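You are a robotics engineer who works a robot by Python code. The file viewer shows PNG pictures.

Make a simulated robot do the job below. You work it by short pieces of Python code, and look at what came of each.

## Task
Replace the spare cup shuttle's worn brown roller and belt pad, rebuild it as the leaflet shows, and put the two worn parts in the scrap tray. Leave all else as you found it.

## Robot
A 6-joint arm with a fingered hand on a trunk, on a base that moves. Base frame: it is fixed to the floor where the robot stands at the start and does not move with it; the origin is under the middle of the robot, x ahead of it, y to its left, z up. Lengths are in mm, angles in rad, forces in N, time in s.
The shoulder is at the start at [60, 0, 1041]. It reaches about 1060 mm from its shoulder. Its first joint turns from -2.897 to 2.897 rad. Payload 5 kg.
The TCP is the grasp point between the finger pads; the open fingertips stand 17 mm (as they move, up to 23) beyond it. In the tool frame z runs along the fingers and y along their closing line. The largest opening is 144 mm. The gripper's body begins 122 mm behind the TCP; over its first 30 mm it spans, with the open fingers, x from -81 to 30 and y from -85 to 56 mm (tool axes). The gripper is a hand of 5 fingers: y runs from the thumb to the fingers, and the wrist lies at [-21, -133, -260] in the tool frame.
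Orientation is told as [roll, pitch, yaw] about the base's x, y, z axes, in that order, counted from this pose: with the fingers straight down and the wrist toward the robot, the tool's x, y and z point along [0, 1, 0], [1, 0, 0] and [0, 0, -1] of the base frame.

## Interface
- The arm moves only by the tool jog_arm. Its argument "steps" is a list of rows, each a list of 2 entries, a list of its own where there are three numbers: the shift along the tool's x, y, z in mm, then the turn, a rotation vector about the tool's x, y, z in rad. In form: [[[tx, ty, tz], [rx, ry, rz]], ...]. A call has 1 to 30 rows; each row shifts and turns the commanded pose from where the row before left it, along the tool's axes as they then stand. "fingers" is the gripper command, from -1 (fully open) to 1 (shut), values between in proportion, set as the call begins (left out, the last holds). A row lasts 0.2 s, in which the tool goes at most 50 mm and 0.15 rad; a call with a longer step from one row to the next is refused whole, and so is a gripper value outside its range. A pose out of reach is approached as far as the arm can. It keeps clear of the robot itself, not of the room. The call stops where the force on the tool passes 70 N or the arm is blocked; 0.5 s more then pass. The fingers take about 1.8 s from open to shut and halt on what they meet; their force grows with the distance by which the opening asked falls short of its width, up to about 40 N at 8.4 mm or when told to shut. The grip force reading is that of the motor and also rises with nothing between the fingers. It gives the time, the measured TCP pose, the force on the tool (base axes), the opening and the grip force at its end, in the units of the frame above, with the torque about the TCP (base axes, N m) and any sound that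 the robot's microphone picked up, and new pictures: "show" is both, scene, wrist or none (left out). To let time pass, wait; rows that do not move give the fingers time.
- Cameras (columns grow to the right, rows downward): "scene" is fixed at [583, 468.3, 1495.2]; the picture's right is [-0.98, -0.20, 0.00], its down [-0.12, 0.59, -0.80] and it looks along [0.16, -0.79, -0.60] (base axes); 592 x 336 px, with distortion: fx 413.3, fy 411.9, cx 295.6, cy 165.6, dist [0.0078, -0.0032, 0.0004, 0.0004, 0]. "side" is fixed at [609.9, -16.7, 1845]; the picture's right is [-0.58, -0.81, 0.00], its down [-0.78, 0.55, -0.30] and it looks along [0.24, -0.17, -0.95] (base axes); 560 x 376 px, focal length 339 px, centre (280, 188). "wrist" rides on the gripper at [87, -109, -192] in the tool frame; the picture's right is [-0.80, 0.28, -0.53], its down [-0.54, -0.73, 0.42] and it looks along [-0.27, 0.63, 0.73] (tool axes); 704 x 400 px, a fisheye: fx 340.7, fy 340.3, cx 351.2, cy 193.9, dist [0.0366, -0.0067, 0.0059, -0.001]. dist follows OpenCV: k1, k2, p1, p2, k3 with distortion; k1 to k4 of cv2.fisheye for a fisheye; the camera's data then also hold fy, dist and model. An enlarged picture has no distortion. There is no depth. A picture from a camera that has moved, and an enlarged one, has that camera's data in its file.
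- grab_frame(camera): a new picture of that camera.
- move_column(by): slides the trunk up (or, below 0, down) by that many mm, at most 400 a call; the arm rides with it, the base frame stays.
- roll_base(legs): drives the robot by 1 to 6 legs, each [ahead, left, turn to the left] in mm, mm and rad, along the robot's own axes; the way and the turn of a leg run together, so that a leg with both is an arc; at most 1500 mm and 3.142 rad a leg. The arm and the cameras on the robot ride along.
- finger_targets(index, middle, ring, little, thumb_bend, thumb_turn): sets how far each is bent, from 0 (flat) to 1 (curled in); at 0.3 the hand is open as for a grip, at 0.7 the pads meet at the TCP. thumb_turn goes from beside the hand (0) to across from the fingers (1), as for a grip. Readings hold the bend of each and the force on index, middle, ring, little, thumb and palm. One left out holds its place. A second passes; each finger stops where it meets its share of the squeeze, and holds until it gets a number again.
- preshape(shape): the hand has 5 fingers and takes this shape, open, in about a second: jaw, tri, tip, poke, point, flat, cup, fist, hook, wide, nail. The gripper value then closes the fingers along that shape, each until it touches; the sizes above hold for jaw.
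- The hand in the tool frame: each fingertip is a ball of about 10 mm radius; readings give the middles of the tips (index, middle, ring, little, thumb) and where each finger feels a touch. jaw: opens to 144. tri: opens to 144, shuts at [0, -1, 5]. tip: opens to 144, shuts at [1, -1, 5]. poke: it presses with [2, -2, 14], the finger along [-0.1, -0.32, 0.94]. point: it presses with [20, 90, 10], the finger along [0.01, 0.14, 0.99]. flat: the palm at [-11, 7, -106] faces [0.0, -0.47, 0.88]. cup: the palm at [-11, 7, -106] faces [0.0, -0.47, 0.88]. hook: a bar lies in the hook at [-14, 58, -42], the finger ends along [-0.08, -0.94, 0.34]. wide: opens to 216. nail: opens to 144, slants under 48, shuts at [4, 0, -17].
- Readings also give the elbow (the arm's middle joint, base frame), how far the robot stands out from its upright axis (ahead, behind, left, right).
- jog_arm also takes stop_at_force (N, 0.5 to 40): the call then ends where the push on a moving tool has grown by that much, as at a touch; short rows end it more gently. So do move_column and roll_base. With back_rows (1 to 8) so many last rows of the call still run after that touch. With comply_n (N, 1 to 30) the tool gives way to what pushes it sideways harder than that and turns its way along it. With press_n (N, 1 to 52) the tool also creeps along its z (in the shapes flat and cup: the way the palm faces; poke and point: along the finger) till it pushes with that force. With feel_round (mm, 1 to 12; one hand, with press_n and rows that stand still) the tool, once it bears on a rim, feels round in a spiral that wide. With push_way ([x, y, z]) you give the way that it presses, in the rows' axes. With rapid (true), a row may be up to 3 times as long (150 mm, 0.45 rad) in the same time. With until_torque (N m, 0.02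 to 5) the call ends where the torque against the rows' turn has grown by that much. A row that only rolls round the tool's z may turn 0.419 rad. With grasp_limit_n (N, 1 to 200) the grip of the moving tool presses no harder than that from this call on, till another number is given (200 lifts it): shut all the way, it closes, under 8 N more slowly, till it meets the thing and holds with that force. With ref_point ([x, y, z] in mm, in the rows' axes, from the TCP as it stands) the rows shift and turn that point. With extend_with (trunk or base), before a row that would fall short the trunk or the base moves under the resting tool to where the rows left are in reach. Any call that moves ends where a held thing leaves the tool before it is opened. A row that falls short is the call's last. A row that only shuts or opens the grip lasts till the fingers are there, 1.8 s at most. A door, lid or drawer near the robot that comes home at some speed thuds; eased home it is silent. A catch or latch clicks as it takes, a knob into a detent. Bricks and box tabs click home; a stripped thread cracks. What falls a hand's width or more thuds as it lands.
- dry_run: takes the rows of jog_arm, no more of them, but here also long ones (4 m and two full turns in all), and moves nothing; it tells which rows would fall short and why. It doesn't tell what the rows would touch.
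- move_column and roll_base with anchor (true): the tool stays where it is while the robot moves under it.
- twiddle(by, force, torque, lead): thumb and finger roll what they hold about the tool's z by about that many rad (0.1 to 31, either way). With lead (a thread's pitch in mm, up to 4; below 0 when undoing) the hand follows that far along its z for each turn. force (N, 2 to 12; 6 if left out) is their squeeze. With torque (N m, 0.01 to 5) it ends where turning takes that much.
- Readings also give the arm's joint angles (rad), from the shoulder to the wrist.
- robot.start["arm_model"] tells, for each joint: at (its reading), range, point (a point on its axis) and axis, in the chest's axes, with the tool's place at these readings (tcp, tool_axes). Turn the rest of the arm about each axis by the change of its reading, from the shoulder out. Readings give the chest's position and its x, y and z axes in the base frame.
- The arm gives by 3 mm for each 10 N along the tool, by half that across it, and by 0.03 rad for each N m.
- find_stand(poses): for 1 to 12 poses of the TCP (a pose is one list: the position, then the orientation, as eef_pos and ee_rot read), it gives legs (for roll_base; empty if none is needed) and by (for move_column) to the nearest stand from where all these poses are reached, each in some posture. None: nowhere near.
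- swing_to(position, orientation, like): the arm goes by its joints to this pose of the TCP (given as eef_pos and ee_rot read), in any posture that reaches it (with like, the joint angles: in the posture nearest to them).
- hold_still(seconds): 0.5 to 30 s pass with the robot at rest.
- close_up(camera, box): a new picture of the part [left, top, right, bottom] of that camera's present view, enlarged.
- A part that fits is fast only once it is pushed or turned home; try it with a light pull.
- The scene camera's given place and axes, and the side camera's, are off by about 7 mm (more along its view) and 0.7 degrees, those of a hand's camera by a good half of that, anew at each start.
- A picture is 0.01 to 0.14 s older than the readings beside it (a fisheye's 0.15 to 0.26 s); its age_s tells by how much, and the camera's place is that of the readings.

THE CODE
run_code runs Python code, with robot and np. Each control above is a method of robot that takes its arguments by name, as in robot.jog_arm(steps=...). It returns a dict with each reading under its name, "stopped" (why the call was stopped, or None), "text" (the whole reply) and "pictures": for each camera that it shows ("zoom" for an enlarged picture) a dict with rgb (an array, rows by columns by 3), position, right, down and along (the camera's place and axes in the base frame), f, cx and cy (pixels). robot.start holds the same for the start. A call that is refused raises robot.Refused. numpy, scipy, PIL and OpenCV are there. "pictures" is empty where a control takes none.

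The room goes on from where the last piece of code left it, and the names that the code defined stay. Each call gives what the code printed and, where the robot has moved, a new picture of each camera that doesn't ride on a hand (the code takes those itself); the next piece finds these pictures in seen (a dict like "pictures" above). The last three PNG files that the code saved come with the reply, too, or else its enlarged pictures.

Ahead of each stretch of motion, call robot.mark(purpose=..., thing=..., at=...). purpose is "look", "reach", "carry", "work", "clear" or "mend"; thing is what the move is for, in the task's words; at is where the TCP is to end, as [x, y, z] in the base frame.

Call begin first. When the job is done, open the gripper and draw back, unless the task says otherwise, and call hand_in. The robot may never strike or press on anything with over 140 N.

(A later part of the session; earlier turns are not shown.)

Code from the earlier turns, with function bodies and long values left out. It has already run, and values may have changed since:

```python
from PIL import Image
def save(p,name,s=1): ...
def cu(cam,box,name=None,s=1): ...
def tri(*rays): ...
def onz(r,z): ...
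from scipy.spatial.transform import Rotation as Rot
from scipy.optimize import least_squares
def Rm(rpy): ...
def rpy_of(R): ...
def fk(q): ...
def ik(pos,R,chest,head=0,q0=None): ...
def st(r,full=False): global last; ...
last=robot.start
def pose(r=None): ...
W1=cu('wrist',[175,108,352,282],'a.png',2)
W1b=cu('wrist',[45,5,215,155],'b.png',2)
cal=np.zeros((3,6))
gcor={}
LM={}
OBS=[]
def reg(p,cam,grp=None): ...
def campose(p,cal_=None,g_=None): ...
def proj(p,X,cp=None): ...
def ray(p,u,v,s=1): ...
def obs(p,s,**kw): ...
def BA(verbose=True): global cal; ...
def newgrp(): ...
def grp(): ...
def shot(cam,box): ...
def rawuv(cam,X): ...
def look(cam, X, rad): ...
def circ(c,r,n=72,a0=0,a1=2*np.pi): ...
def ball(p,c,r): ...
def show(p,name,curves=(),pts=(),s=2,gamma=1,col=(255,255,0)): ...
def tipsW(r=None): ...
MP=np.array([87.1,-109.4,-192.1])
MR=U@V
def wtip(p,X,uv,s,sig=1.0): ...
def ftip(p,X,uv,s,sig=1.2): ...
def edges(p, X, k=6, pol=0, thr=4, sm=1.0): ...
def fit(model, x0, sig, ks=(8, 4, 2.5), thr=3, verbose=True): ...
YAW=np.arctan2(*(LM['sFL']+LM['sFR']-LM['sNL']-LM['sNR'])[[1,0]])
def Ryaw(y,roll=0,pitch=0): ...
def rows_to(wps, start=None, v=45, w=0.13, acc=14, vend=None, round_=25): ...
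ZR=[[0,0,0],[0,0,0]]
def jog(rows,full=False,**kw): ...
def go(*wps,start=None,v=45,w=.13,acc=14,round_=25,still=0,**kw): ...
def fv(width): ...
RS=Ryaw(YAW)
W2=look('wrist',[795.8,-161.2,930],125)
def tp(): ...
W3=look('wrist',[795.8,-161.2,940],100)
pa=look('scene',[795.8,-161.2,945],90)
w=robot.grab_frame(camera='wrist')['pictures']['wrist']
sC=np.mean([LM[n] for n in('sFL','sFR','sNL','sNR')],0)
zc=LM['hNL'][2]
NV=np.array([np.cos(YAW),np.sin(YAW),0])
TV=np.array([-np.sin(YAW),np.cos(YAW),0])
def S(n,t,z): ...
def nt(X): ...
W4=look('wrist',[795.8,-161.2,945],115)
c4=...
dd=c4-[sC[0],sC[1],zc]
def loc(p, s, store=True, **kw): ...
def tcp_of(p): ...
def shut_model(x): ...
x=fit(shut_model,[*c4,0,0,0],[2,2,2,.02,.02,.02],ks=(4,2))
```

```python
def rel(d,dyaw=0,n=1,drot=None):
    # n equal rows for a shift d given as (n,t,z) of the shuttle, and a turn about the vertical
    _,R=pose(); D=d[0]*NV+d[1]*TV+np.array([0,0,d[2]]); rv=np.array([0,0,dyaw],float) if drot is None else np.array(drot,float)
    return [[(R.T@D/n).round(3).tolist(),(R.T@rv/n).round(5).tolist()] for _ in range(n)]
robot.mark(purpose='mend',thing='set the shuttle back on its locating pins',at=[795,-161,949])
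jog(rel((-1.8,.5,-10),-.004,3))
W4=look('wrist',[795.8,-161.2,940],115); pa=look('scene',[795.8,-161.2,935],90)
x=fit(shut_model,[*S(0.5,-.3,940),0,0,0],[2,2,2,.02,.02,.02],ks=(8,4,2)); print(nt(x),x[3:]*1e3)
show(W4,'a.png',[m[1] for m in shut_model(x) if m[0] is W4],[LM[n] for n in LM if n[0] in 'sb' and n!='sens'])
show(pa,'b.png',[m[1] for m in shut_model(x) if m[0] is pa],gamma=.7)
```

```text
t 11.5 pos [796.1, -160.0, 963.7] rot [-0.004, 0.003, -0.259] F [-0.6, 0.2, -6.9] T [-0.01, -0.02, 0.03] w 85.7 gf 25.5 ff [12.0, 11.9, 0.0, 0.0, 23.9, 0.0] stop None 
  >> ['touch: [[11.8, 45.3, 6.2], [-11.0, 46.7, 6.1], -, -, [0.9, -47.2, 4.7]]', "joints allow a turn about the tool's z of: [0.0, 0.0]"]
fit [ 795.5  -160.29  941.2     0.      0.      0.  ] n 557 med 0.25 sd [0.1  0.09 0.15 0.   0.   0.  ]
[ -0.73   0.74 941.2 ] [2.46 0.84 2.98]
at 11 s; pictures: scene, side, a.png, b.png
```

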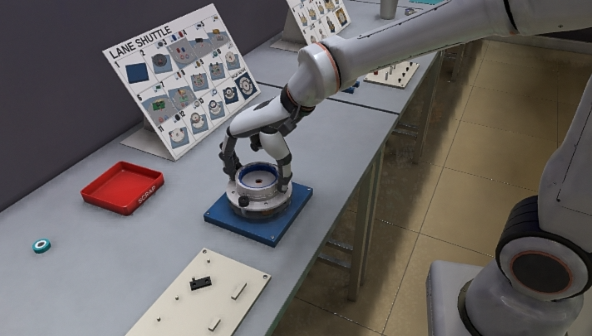

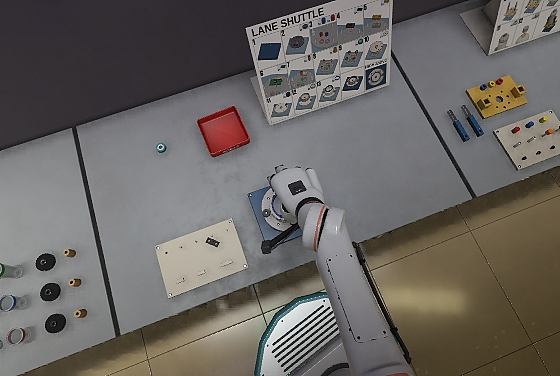

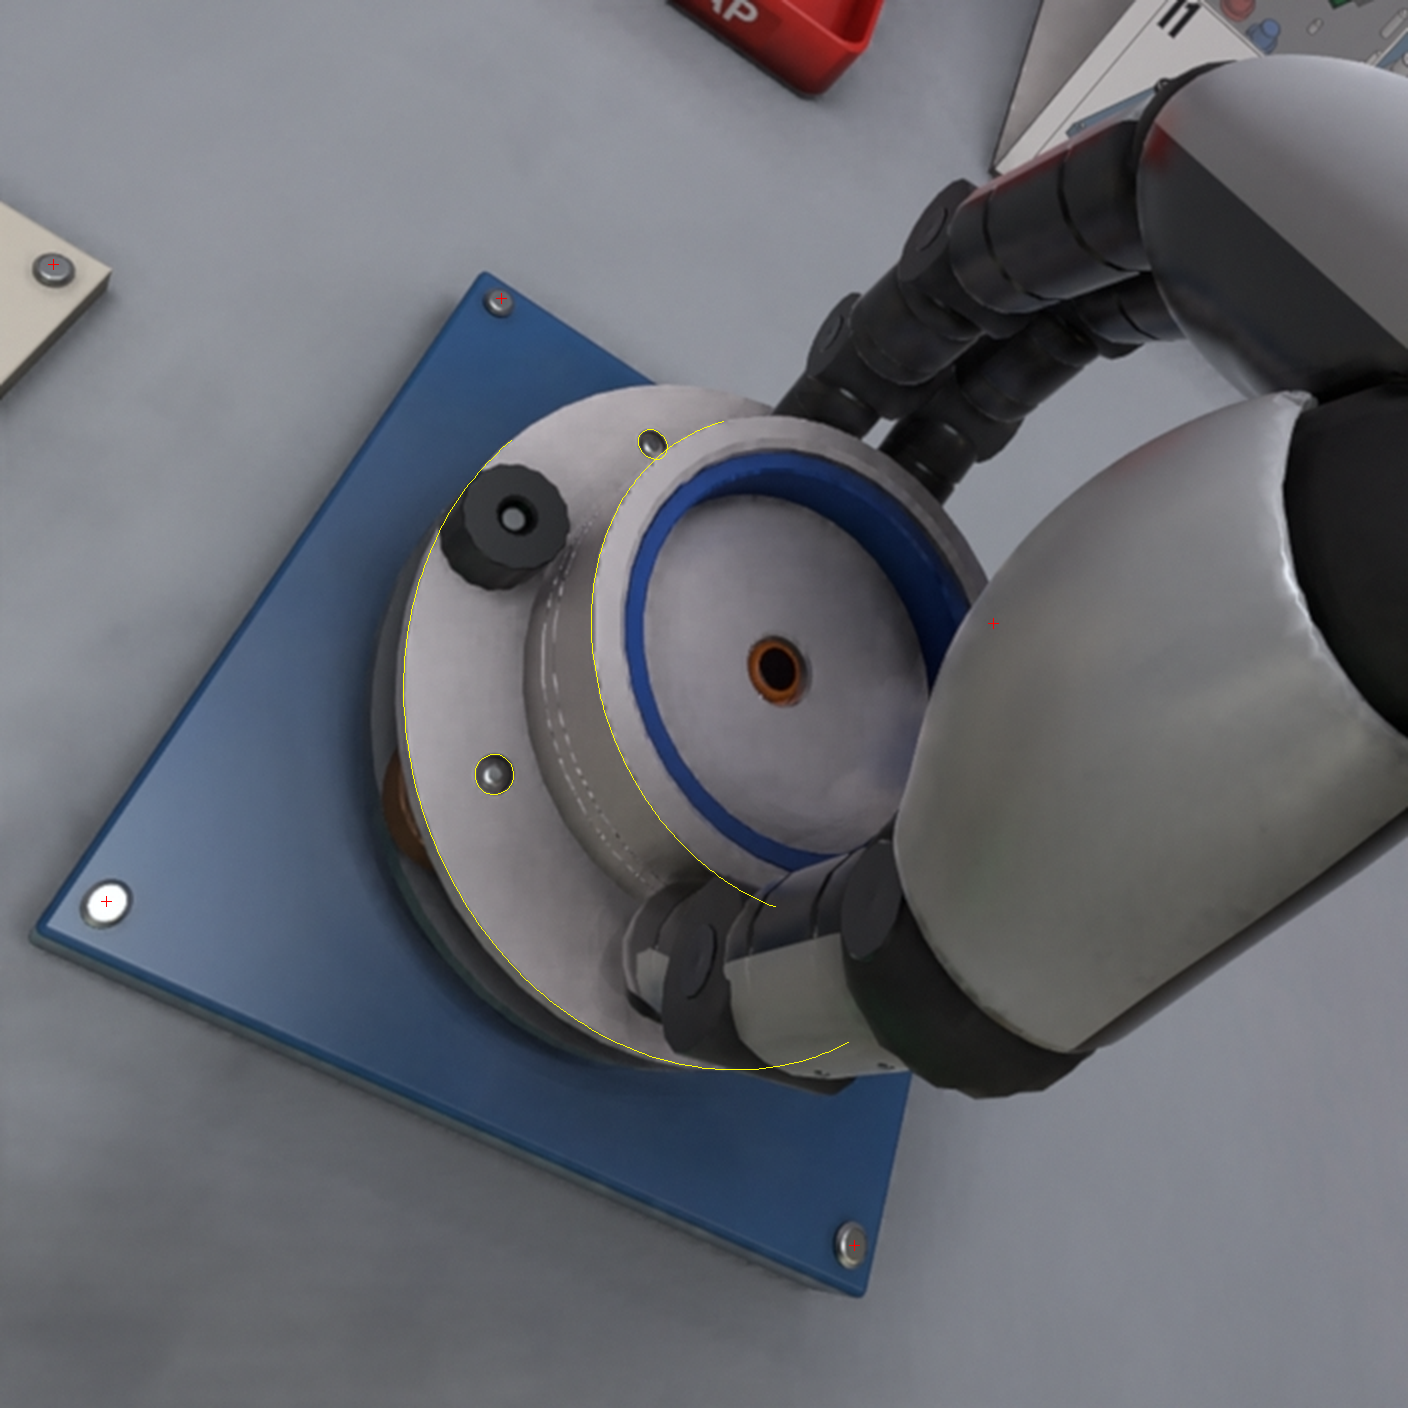

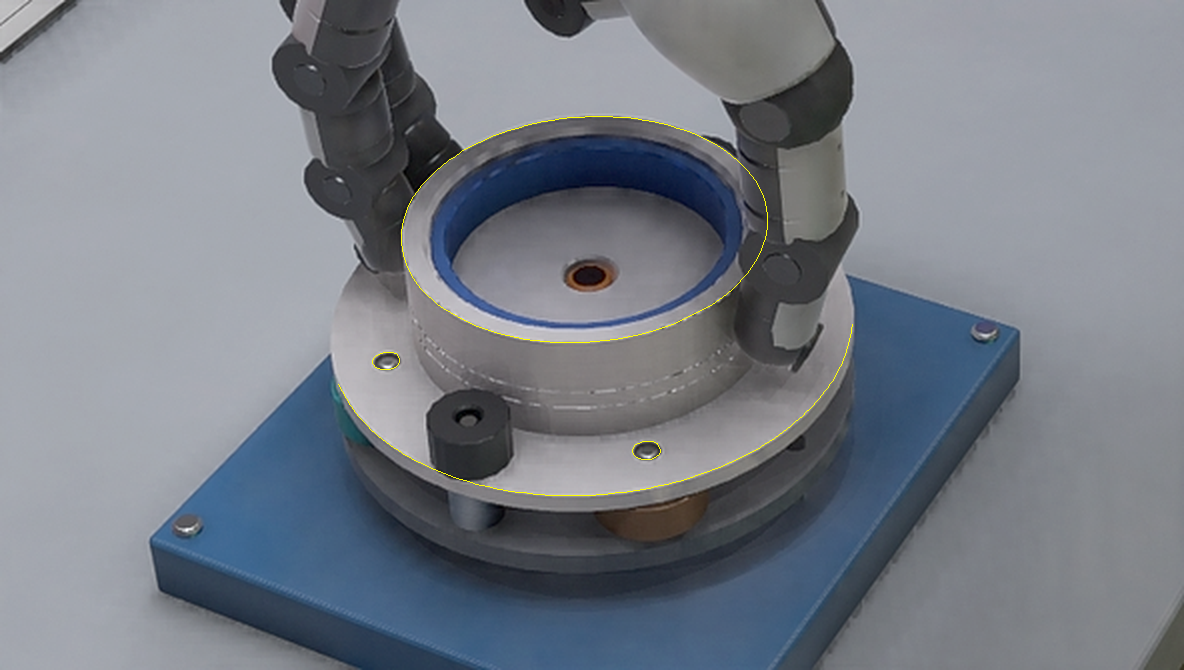

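```python
loc(W4,2,sNL=(106,903),sFL=(499,301),sNR=(851,1245),bFR=(54,268))
x=fit(shut_model,x,[2,2,2,.02,.02,.02],ks=(4,2)); e=nt(x); print(e,x[3:]*1e3)
jog(rel((-.7*e[0],-.7*e[1],-2.5))+rel((0,0,-18),0,9),stop_at_force=14)
W4=look('wrist',[795.8,-161.2,930],115); pa=look('scene',[795.8,-161.2,925],90)
x=fit(shut_model,[*S(0,0,zc),0,0,0],[2,2,2,.02,.02,.02],ks=(8,4,2)); print(nt(x),x[3:]*1e3,zc)
show(pa,'b.png',[m[1] for m in shut_model(x) if m[0] is pa],gamma=.7)
```

```text
loc [ 0.03  0.05  1.08 -0.1  -0.22 -0.15] res [ 0.02 -0.17  0.51  0.05  0.41  0.45 -0.52 -0.62]
fit [ 795.82 -160.64  940.92    0.      0.      0.  ] n 560 med 0.33 sd [0.12 0.11 0.16 0.   0.   0.  ]
[ -0.34   0.48 940.92] [3.86 0.61 1.64]
t 14.3 pos [795.7, -160.6, 950.1] rot [-0.004, 0.001, -0.259] F [0.4, -0.3, -4.2] T [0.02, -0.02, 0.04] w 85.6 gf 25.5 ff [12.1, 12.9, 0.0, 0.0, 24.0, 0.1] stop stopped in row 10: the force on the tool changed by as much as was asked; the commanded pose now lies on the row's line, as far along as the tool got 
  >> ['touch: [[10.4, 46.1, 6.1], [-11.6, 46.3, 4.2], -, -, [0.4, -47.2, 4.0]]', "joints allow a turn about the tool's z of: [0.0, 0.0]"]
fit [ 797.6  -161.5   926.86    0.     -0.01    0.  ] n 542 med 0.58 sd [0.15 0.11 0.24 0.   0.   0.  ]
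[  1.61   0.1  926.86] [ 2.97 -5.17  3.3 ] 927.6638941010589
at 14 s; pictures: scene, side, b.png
```

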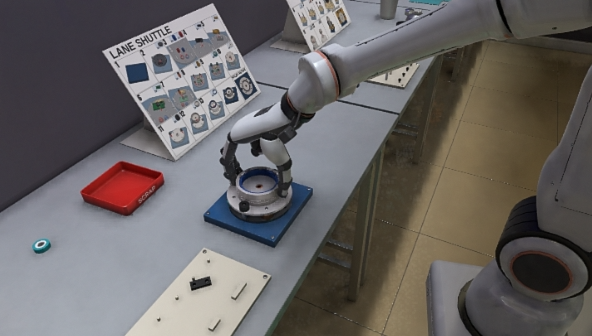

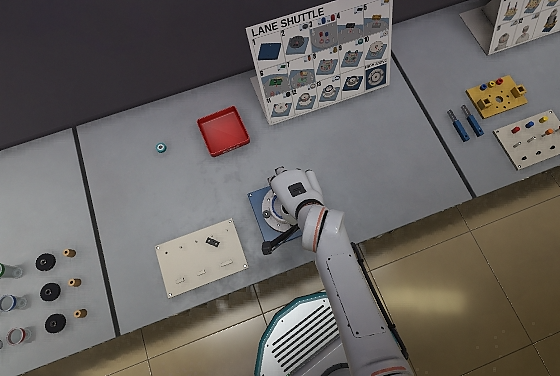

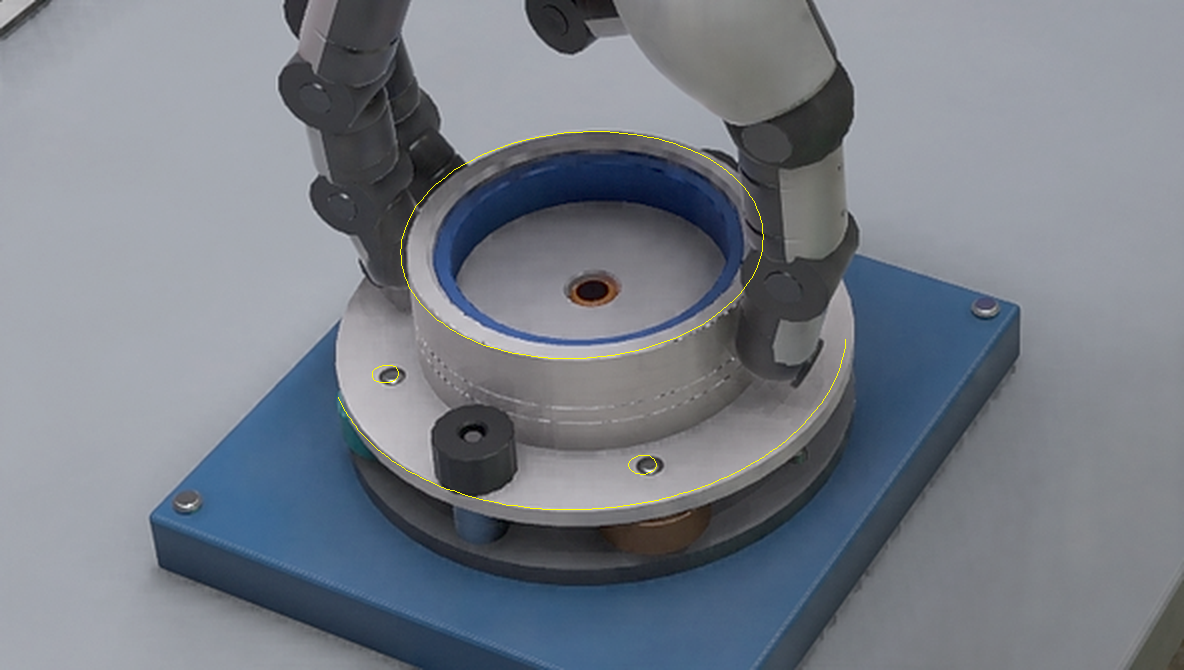

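```python
robot.mark(purpose='mend',thing='press the shuttle home on its locating pins',at=[795.8,-161,947])
jog(rel((0,0,-10),0,10),stop_at_force=26)
robot.mark(purpose='clear',thing='cup nest of the shuttle',at=S(0,30,1000).round(1).tolist())
jog([ZR],fingers=fv(112))
go((S(0,0,985),RS),(S(0,40,1005),RS),v=35,round_=18)
st(robot.preshape(shape='tip'),True); newgrp()
W5=look('wrist',S(0,10,930),125); T=tipsW()
show(W5,'a.png',[circ(S(0,0,zc),68.73)]+[ball(W5,T[i],9.5) for i in (0,4)],[LM[n] for n in LM])
```

```text
t 16.4 pos [796.8, -161.7, 948.6] rot [-0.006, -0.005, -0.261] F [-0.8, 0.0, 16.1] T [0.01, 0.12, -0.01] w 85.4 gf 25.7 ff [11.7, 12.8, 0.1, 0.0, 25.3, 0.0] stop None 
  >> ['touch: [[10.8, 46.0, 6.3], [-10.9, 46.2, 5.2], -, -, [-0.8, -46.4, 4.3]]', "joints allow a turn about the tool's z of: [0.0, 0.0]"]
t 19.0 pos [797.2, -161.7, 949.1] rot [-0.003, -0.003, -0.261] F [-0.5, -0.1, 0.8] T [-0.01, 0.04, 0.0] w 112.5 gf 0.0 ff [0.0, 0.0, 0.0, 0.0, 0.0, 0.0] stop None 
  >> ['mean force: [-0.19, 0.09, -0.98]', "joints allow a turn about the tool's z of: [0.0, 0.0]"]
t 20.5 pos [804.8, -122.4, 995.4] rot [0.002, 0.001, -0.262] F [0.3, 0.7, -0.8] T [-0.01, 0.04, -0.03] w 112.5 gf 0.0 ff [0.1, 0.0, 0.0, 0.0, 0.1, 0.1] stop None 
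  >> ["joints allow a turn about the tool's z of: [0.0, 0.0]"]
time_s: 21.4
eef_pos: [804.4, -122.3, 995.0]
ee_rot: [0.003, 0.001, -0.262]
force: [-0.4, 0.0, -1.3]
ft_torque: [-0.02, -0.02, 0.02]
gripper_width: 139.0
grip_force: 0.1
shape: tip
bend: [0.3, 0.92, 0.95, 0.96, 0.32, 0.97]
finger forces: [0.1, 0.1, 0.0, 0.1, 0.0, 0.0]
fingertips: [[0.6, 81.0, 4.2], [-13.3, -4.9, -65.2], [-36.1, -9.2, -78.7], [-51.6, -11.7, -87.6], [-0.3, -82.4, 3.0]]
joint angles: [0.291, -0.147, 0.0, 2.161, -0.096, 0.559, -0.206]
elbow: [299.9, 2.8, 1395.9]
trunk travel left (down, up): [-450.0, 140.0]
robot x, y, heading: [250.2, 0.9, 0.002]
stands out: [647.0, 319.0, 319.0, 319.0]
chest position: [251.7, 1.0, 1041.4]
chest axes: [[1.0, -0.0011, -0.0005], [0.0011, 1.0, -0.0001], [0.0005, 0.0001, 1.0]]
at 21 s; pictures: scene, side, a.png
```

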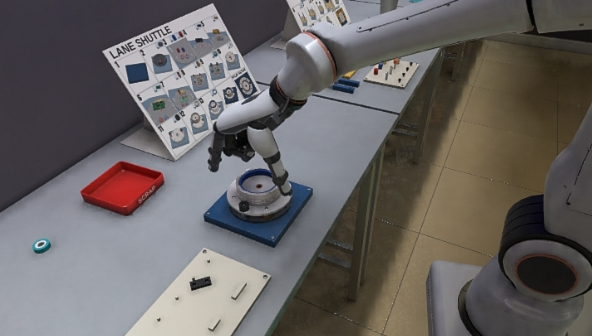

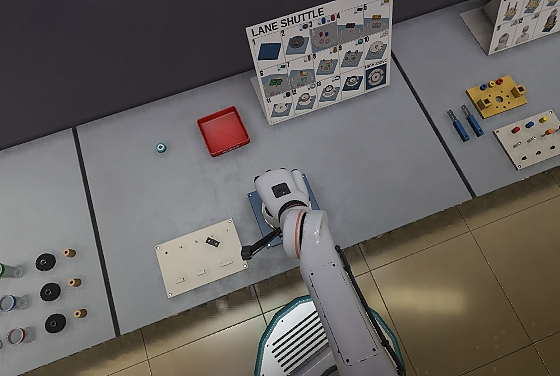

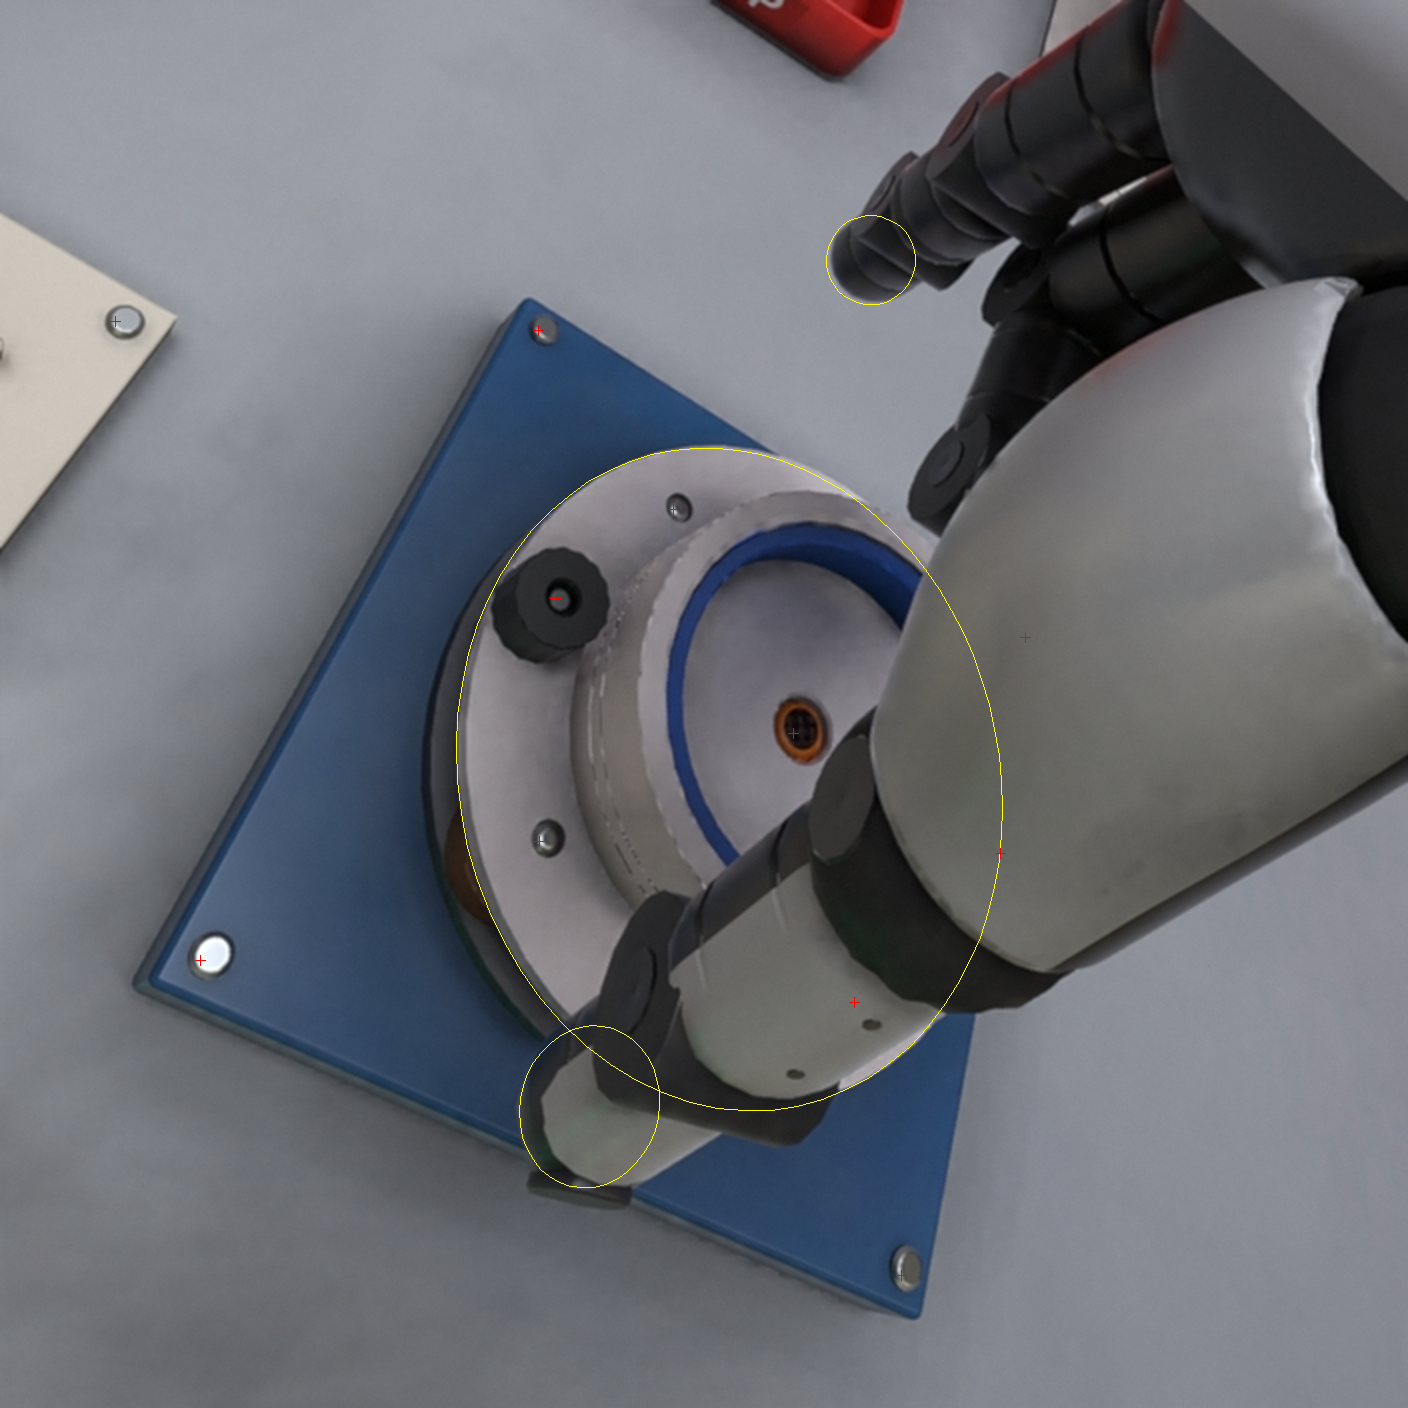

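```python
loc(W5,2,sNL=(211,955),sFL=(545,330),sNR=(909,1266),bFR=(126,321),hNL=(548,837),hFL=(679,507),sens=(802,730),nutL=(562,597))
a,b=tcp_of(W5); print(nt(a),rpy_of(b)*1e3,nt(pose()[0]))
p=look('wrist',S(0,59,935),25); show(p,'a.png',s=1.2,gamma=.5)
p=cu('scene',[150,105,210,160],'b.png',2)
p=cu('side',[268,88,328,122],'c.png',2)
```

```text
loc [-0.92  1.49  0.37  0.94  0.52 -0.71] res [ 0.58  0.05 -0.13 -0.27 -0.66  2.   -0.71 -0.24 -0.2  -0.2   0.57 -0.18 -1.2  -0.26  0.89 -0.83]
[ -3.14  39.9  995.22] [   3.24    2.51 -263.06] [ -1.92  39.74 995.  ]
at 21 s; pictures: a.png, b.png, c.png
```

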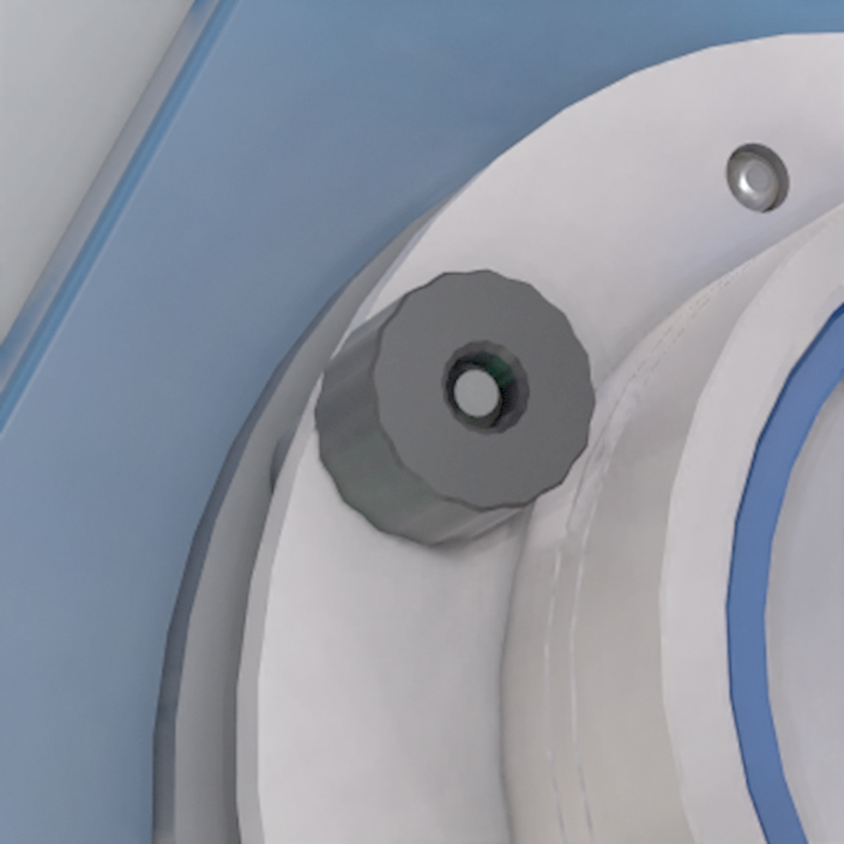

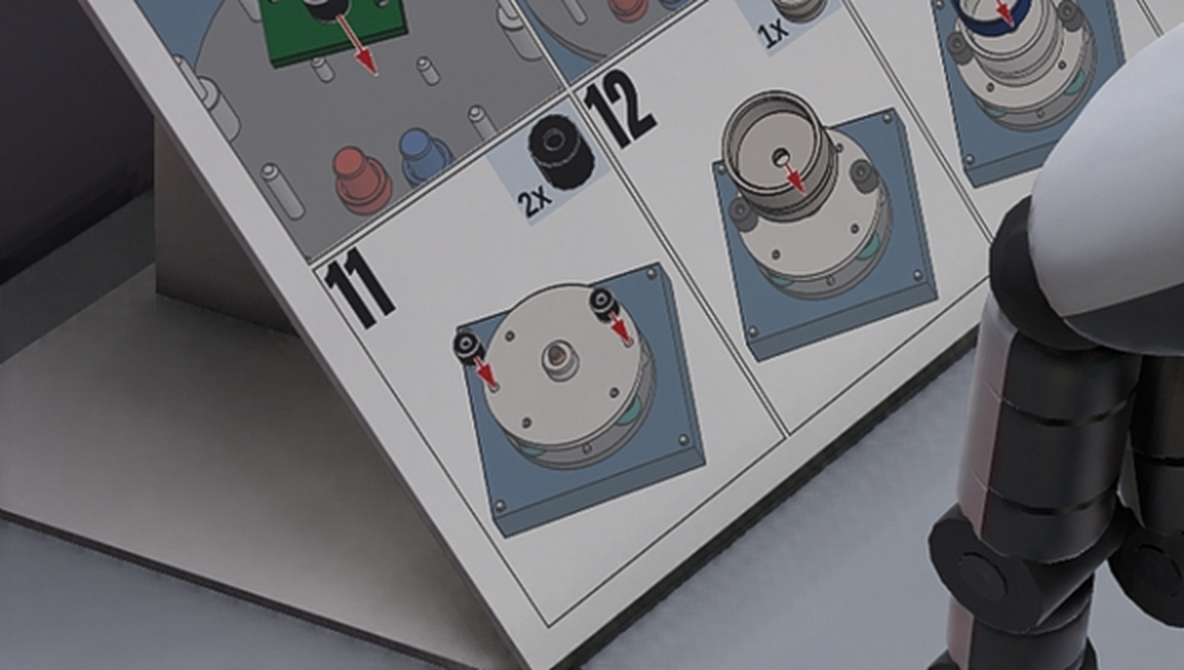

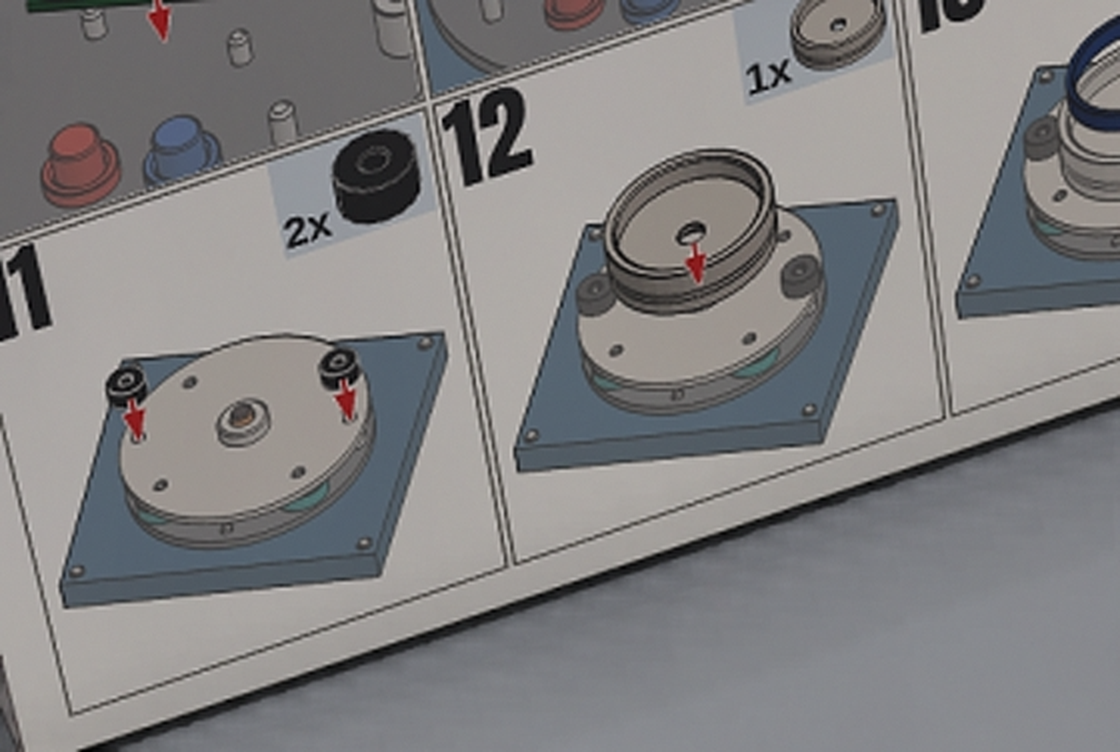

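```python
BA(False)
sC=np.mean([LM[n] for n in('sFL','sFR','sNL','sNR')],0); zc=LM['hNL'][2]; print(sC,zc)
SCR=['sFL','sFR','sNL','sNR','bFL','bFR','bNL','bNR']
tests=[W1,W2,W3,W4,W5]
g=fit(lambda x:[(p,circ(LM[n],x[0],24)) for p in tests for n in('sFL','sNL','bFR')],[2.8],[.3],ks=(1.5,1))
g2=fit(lambda x:[(p,circ(LM[n]+[0,0,x[1]],x[0],24)) for p in tests for n in('sFL','sNL','bFR','sNR')],[3.8,-1],[.3,.5],ks=(1.5,1))
def seg(a,b,n=30): return np.linspace(a,b,n)
g3=fit(lambda x:[(p,seg(S(x[0],20,x[2]),S(x[0],80,x[2]))) for p in tests]+[(p,seg(S(-80,x[1],x[2]),S(80,x[1],x[2]))) for p in tests[:4]],[82.5,87.5,901.5],[2,2,1],ks=(6,3,1.5))
g4=fit(lambda x:[(p,seg(S(-80,x[0],x[1]),S(25,x[0],x[1]))) for p in tests+[W1b]]+[(p,seg(S(x[2],160,x[1]),S(x[2],260,x[1]))) for p in tests+[W1b]],[156.5,890.5,33],[2,1,2],ks=(6,3,1.5))
def static_curves():
    C=[]
    for n in SCR: C+=[circ(LM[n],g[0],16),circ(LM[n]+[0,0,g2[1]],g2[0],20)]
    C+=[seg(S(g3[0],-80,g3[2]),S(g3[0],80,g3[2]),30)]
    return C+XC
XC=[]
def aloc(p,extra=(),verbose=True):
    gname=p['grp']; gcor[gname]=np.zeros(6); o,Rc=campose(p); H,W=p['rgb'].shape[:2]
    C=[c for c in static_curves()+list(extra) if ((c-o)@Rc[:,2]).min()>50]
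    C=[c for c in C if ((proj(p,c)>0)&(proj(p,c)<[W,H])).all(1).mean()>.3]
    edges(p,C[0]); gx=np.stack([np.gradient(ch,axis=1) for ch in p['sm']]); gy=np.stack([np.gradient(ch,axis=0) for ch in p['sm']])
    X=np.concatenate(C); NR=[]
    for c in C: tg=np.gradient(proj(p,c),axis=0); tg/=np.linalg.norm(tg,axis=1)[:,None]; NR.append(np.c_[tg[:,1],-tg[:,0]])
    NR=np.concatenate(NR); best=(-1,None)
    for dx in np.arange(-3,3.1,.4):
        for dy in np.arange(-3,3.1,.4):
            for dz in (-2,-1,0,1,2):
                d=Rc@[dx,dy,dz]; uv=np.round(proj(p,X,(o+d,Rc))).astype(int); ok=((uv>=0)&(uv<[W,H])).all(1); u,v=uv[ok].T
                sc=np.minimum(np.linalg.norm(gx[:,v,u]*NR[ok,0]+gy[:,v,u]*NR[ok,1],axis=0),14).sum()*(1-.004*d@d)
                if sc>best[0]: best=(sc,d)
    x=np.r_[best[1],0,0,0]; sg=np.array([.9]*3+[.001]*3)
    for k in (2,1.5):
        gcor[gname]=x; E=[edges(p,c,k,0,3) for c in C]
        def f(y):
            cp=campose(p,cal,{gname:y*sg}); return np.concatenate([((proj(p,c,cp)-e[1])*e[2]).sum(1)[e[0]] for c,e in zip(C,E)]+[y*1.2])
        s=least_squares(f,x/sg,loss='cauchy',f_scale=1.); x=s.x*sg
    gcor[gname]=x; a,b=tcp_of(p)
    if verbose: print('aloc',x*[1,1,1,1e3,1e3,1e3],'n',len(s.fun)-6,'med %.2f'%np.median(abs(s.fun)),'TCP',nt(a),(rpy_of(b)-[0,0,YAW])*1e3)
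    return a,b
for p in tests:
    keep=gcor[p['grp']].copy(); a,b=tcp_of(p); print('man ',keep*[1,1,1,1e3,1e3,1e3],nt(a)); aloc(p); gcor[p['grp']]=keep
```

```text
[ 796.02 -161.45  902.97] 927.4371913027676
fit [2.89] n 270 med 0.22 sd [0.04]
fit [ 3.68 -0.42] n 375 med 0.35 sd [0.04 0.1 ]
fit [ 85.13  89.65 899.43] n 262 med 0.16 sd [0.3  0.08 0.37]
fit [155.01 889.21  35.53] n 137 med 0.03 sd [0.16 0.41 0.27]
man  [ 0.15 -0.21  0.01 -0.1  -0.09  0.19] [-127.59  -96.11 1085.07]
aloc [ 0.89 -0.09 -0.39 -0.01  0.7   0.24] n 172 med 0.48 TCP [-127.06  -95.82 1084.57] [ -1.81   1.8  257.39]
man  [ 0.52 -0.27 -1.09  0.06 -0.2   0.02] [ -1.21  -0.36 989.4 ]
aloc [ 0.5  -0.25 -2.05 -1.04 -0.49  0.42] n 192 med 0.48 TCP [ -1.1   -0.5  988.58] [ 2.39  2.37 -0.05]
man  [-0.19 -0.43  0.27 -0.44  0.07  0.25] [  0.07  -0.17 948.79]
aloc [-0.23 -0.17  0.14 -0.12  0.07  0.03] n 96 med 0.50 TCP [ -0.07   0.11 948.64] [-3.2  -1.01 -0.72]
Traceback (most recent call last):
  File "code24", line 41, in <module>
    keep=gcor[p['grp']].copy(); a,b=tcp_of(p); print('man ',keep*[1,1,1,1e3,1e3,1e3],nt(a)); aloc(p); gcor[p['grp']]=keep
         ~~~~^^^^^^^^^^
KeyError: 'g7'
at 21 s; pictures: none, as the robot has not moved
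```

```python
tests=[W1,W2,W3,W5]
g=fit(lambda x:[(p,circ(LM[n],x[0],24)) for p in tests for n in('sFL','sNL','bFR')],[2.8],[.3],ks=(1.5,1))
g2=fit(lambda x:[(p,circ(LM[n]+[0,0,x[1]],x[0],24)) for p in tests for n in('sFL','sNL','bFR','sNR')],[3.8,-1],[.3,.5],ks=(1.5,1))
g3=fit(lambda x:[(p,seg(S(x[0],20,x[2]),S(x[0],80,x[2]))) for p in tests]+[(p,seg(S(-80,x[1],x[2]),S(80,x[1],x[2]))) for p in tests[:3]],[84,89,900.5],[2,2,1],ks=(6,3,1.5))
XC=[circ(S(0,0,zc),68.73,60,1.0,3.4),circ(S(0,0,zc+31.2),47.14,50,.6,3.0)]
a,b=tcp_of(W5)
robot.mark(purpose='reach',thing='left nut of the cover',at=S(0,59.3,943).round(1).tolist())
go((S(0,59.3,990),RS),(S(0,59.3,978),RS),start=(a,b),v=6,acc=4,round_=8,fingers=fv(34))
print(last['fingertips'])
def here(X=None,rad=120,name=None,s=1.5,gamma=.8):
    p=look('wrist',S(0,20,925) if X is None else X,rad); a,b=aloc(p)
    if name: 
        T=a+np.array(last['fingertips'])@b.T
        show(p,name,[ball(p,T[i],9.5) for i in (0,4)],[LM[n] for n in SCR],s=s,gamma=gamma)
    return p,a,b
p,a,b=here()
go((S(0,59.3,943),RS),start=(a,b),v=12,acc=6,stop_at_force=6)
p,a,b=here(name='a.png'); print(last['fingertips'])
pa=look('scene',S(0,59,945),55); show(pa,'b.png',gamma=.6)
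```

```text
fit [2.92] n 215 med 0.21 sd [0.05]
fit [ 3.72 -0.51] n 312 med 0.35 sd [0.05 0.11]
fit [ 85.33  89.77 899.07] n 203 med 0.03 sd [0.3  0.08 0.37]
t 23.1 pos [813.1, -103.4, 977.7] rot [-0.006, -0.004, -0.261] F [0.1, -0.2, 1.1] T [-0.02, -0.03, -0.03] w 37.8 gf 5.7 ff [0.0, 0.0, 0.1, 0.0, 0.1, 0.0] stop None 
  >> ["joints allow a turn about the tool's z of: [0.0, 0.0]"]
[[0.5, 29.5, 6.5], [-12.8, -5.0, -67.4], [-36.1, -9.2, -78.7], [-51.6, -11.7, -87.6], [0.8, -30.7, 3.7]]
aloc [-0.12  0.81 -0.92  0.26  2.29 -0.01] n 247 med 0.37 TCP [  0.54  59.13 976.94] [-5.15  0.87 -1.26]
t 25.1 pos [812.3, -102.4, 944.9] rot [0.004, -0.002, -0.262] F [0.1, 0.1, -1.1] T [0.01, -0.01, -0.07] w 31.9 gf 0.1 ff [0.0, 0.0, 0.0, 0.1, 0.0, 0.1] stop None 
  >> ["joints allow a turn about the tool's z of: [0.0, 0.0]"]
aloc [-0.05 -0.42  0.15  0.32  0.13 -0.09] n 233 med 0.57 TCP [  0.18  59.6  943.24] [ 5.82 -1.77 -1.56]
[[0.8, 26.2, 6.0], [-11.5, -5.0, -67.1], [-35.7, -10.9, -78.2], [-52.0, -11.8, -86.9], [0.7, -28.0, 4.2]]
at 25 s; pictures: scene, side, a.png, b.png
```

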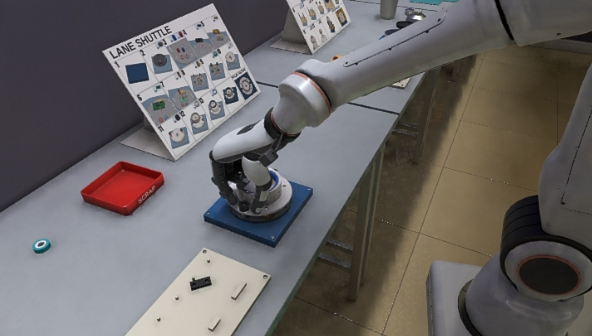

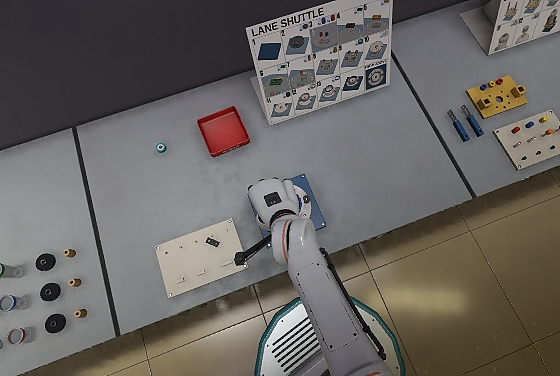

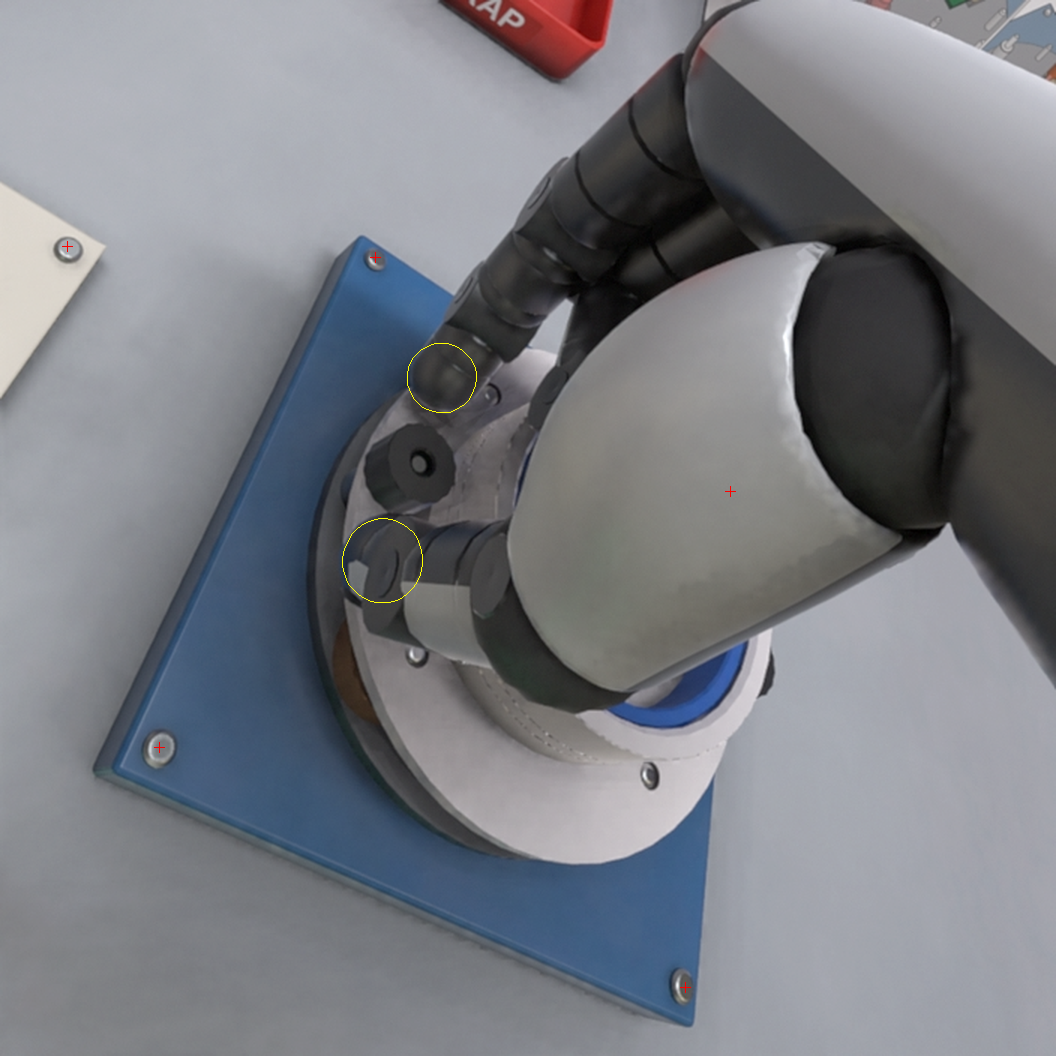

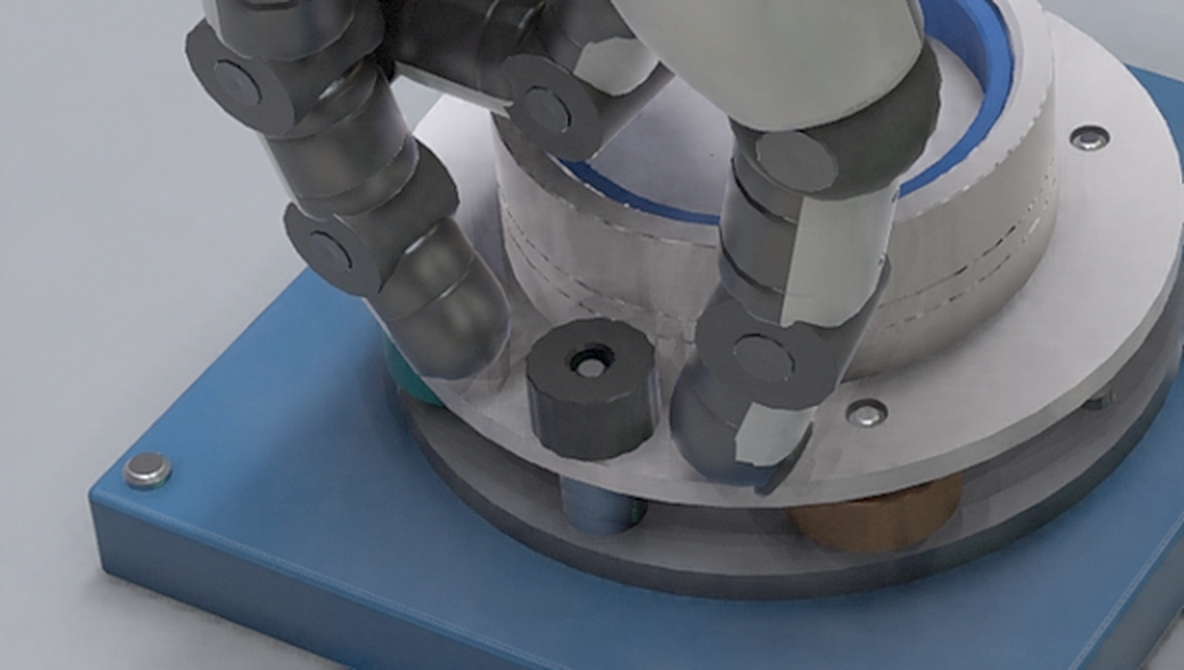

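```python
robot.mark(purpose='work',thing='take the left nut off its stud',at=S(0,59.3,947).round(1).tolist())
jog([ZR],fingers=1,grasp_limit_n=15); print(last['fingertips'])
p0=look('scene',S(0,59,930),45)
jog(rel((0,0,4),0,4)+[ZR]*2,stop_at_force=10); print(last['fingertips'])
p1=look('scene',S(0,59,930),45)
im=Image.new('RGB',(1184,1340)); im.paste(show(p0,None,gamma=.6),(0,0)); im.paste(show(p1,None,gamma=.6),(0,670)); im.save('a.png')
```

```text
t 26.6 pos [812.1, -102.1, 944.8] rot [0.004, -0.002, -0.262] F [-0.4, -0.3, 0.2] T [-0.01, 0.02, 0.0] w 15.3 gf 6.8 ff [9.9, 0.0, 0.1, 0.0, 10.9, 0.1] stop None 
  >> ['mean force: [-0.36, 0.26, 0.43]', 'touch: [[-1.2, 11.5, 6.0], -, -, -, [-1.0, -10.4, 5.2]]', "joints allow a turn about the tool's z of: [0.0, 0.0]"]
[[0.9, 18.3, 5.7], [-11.9, -5.2, -75.0], [-35.4, -9.8, -86.8], [-50.7, -10.2, -95.3], [-0.4, -17.3, 3.8]]
t 27.9 pos [812.4, -101.8, 947.0] rot [0.004, -0.002, -0.262] F [1.3, 0.9, -3.4] T [0.03, -0.03, 0.01] w 13.5 gf 14.8 ff [12.4, 0.0, 0.1, 0.0, 11.0, 0.1] stop None 
  >> ['mean force: [0.41, 0.74, -3.67]', 'touch: [[-0.7, 11.2, 7.8], -, -, -, [-0.4, -10.4, 6.9]]', "joints allow a turn about the tool's z of: [0.0, 0.0]"]
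[[0.9, 18.3, 5.7], [-11.7, -3.0, -82.4], [-35.8, -6.3, -93.0], [-51.9, -7.9, -100.1], [0.0, -16.9, 4.4]]
at 28 s; pictures: scene, side, a.png
```

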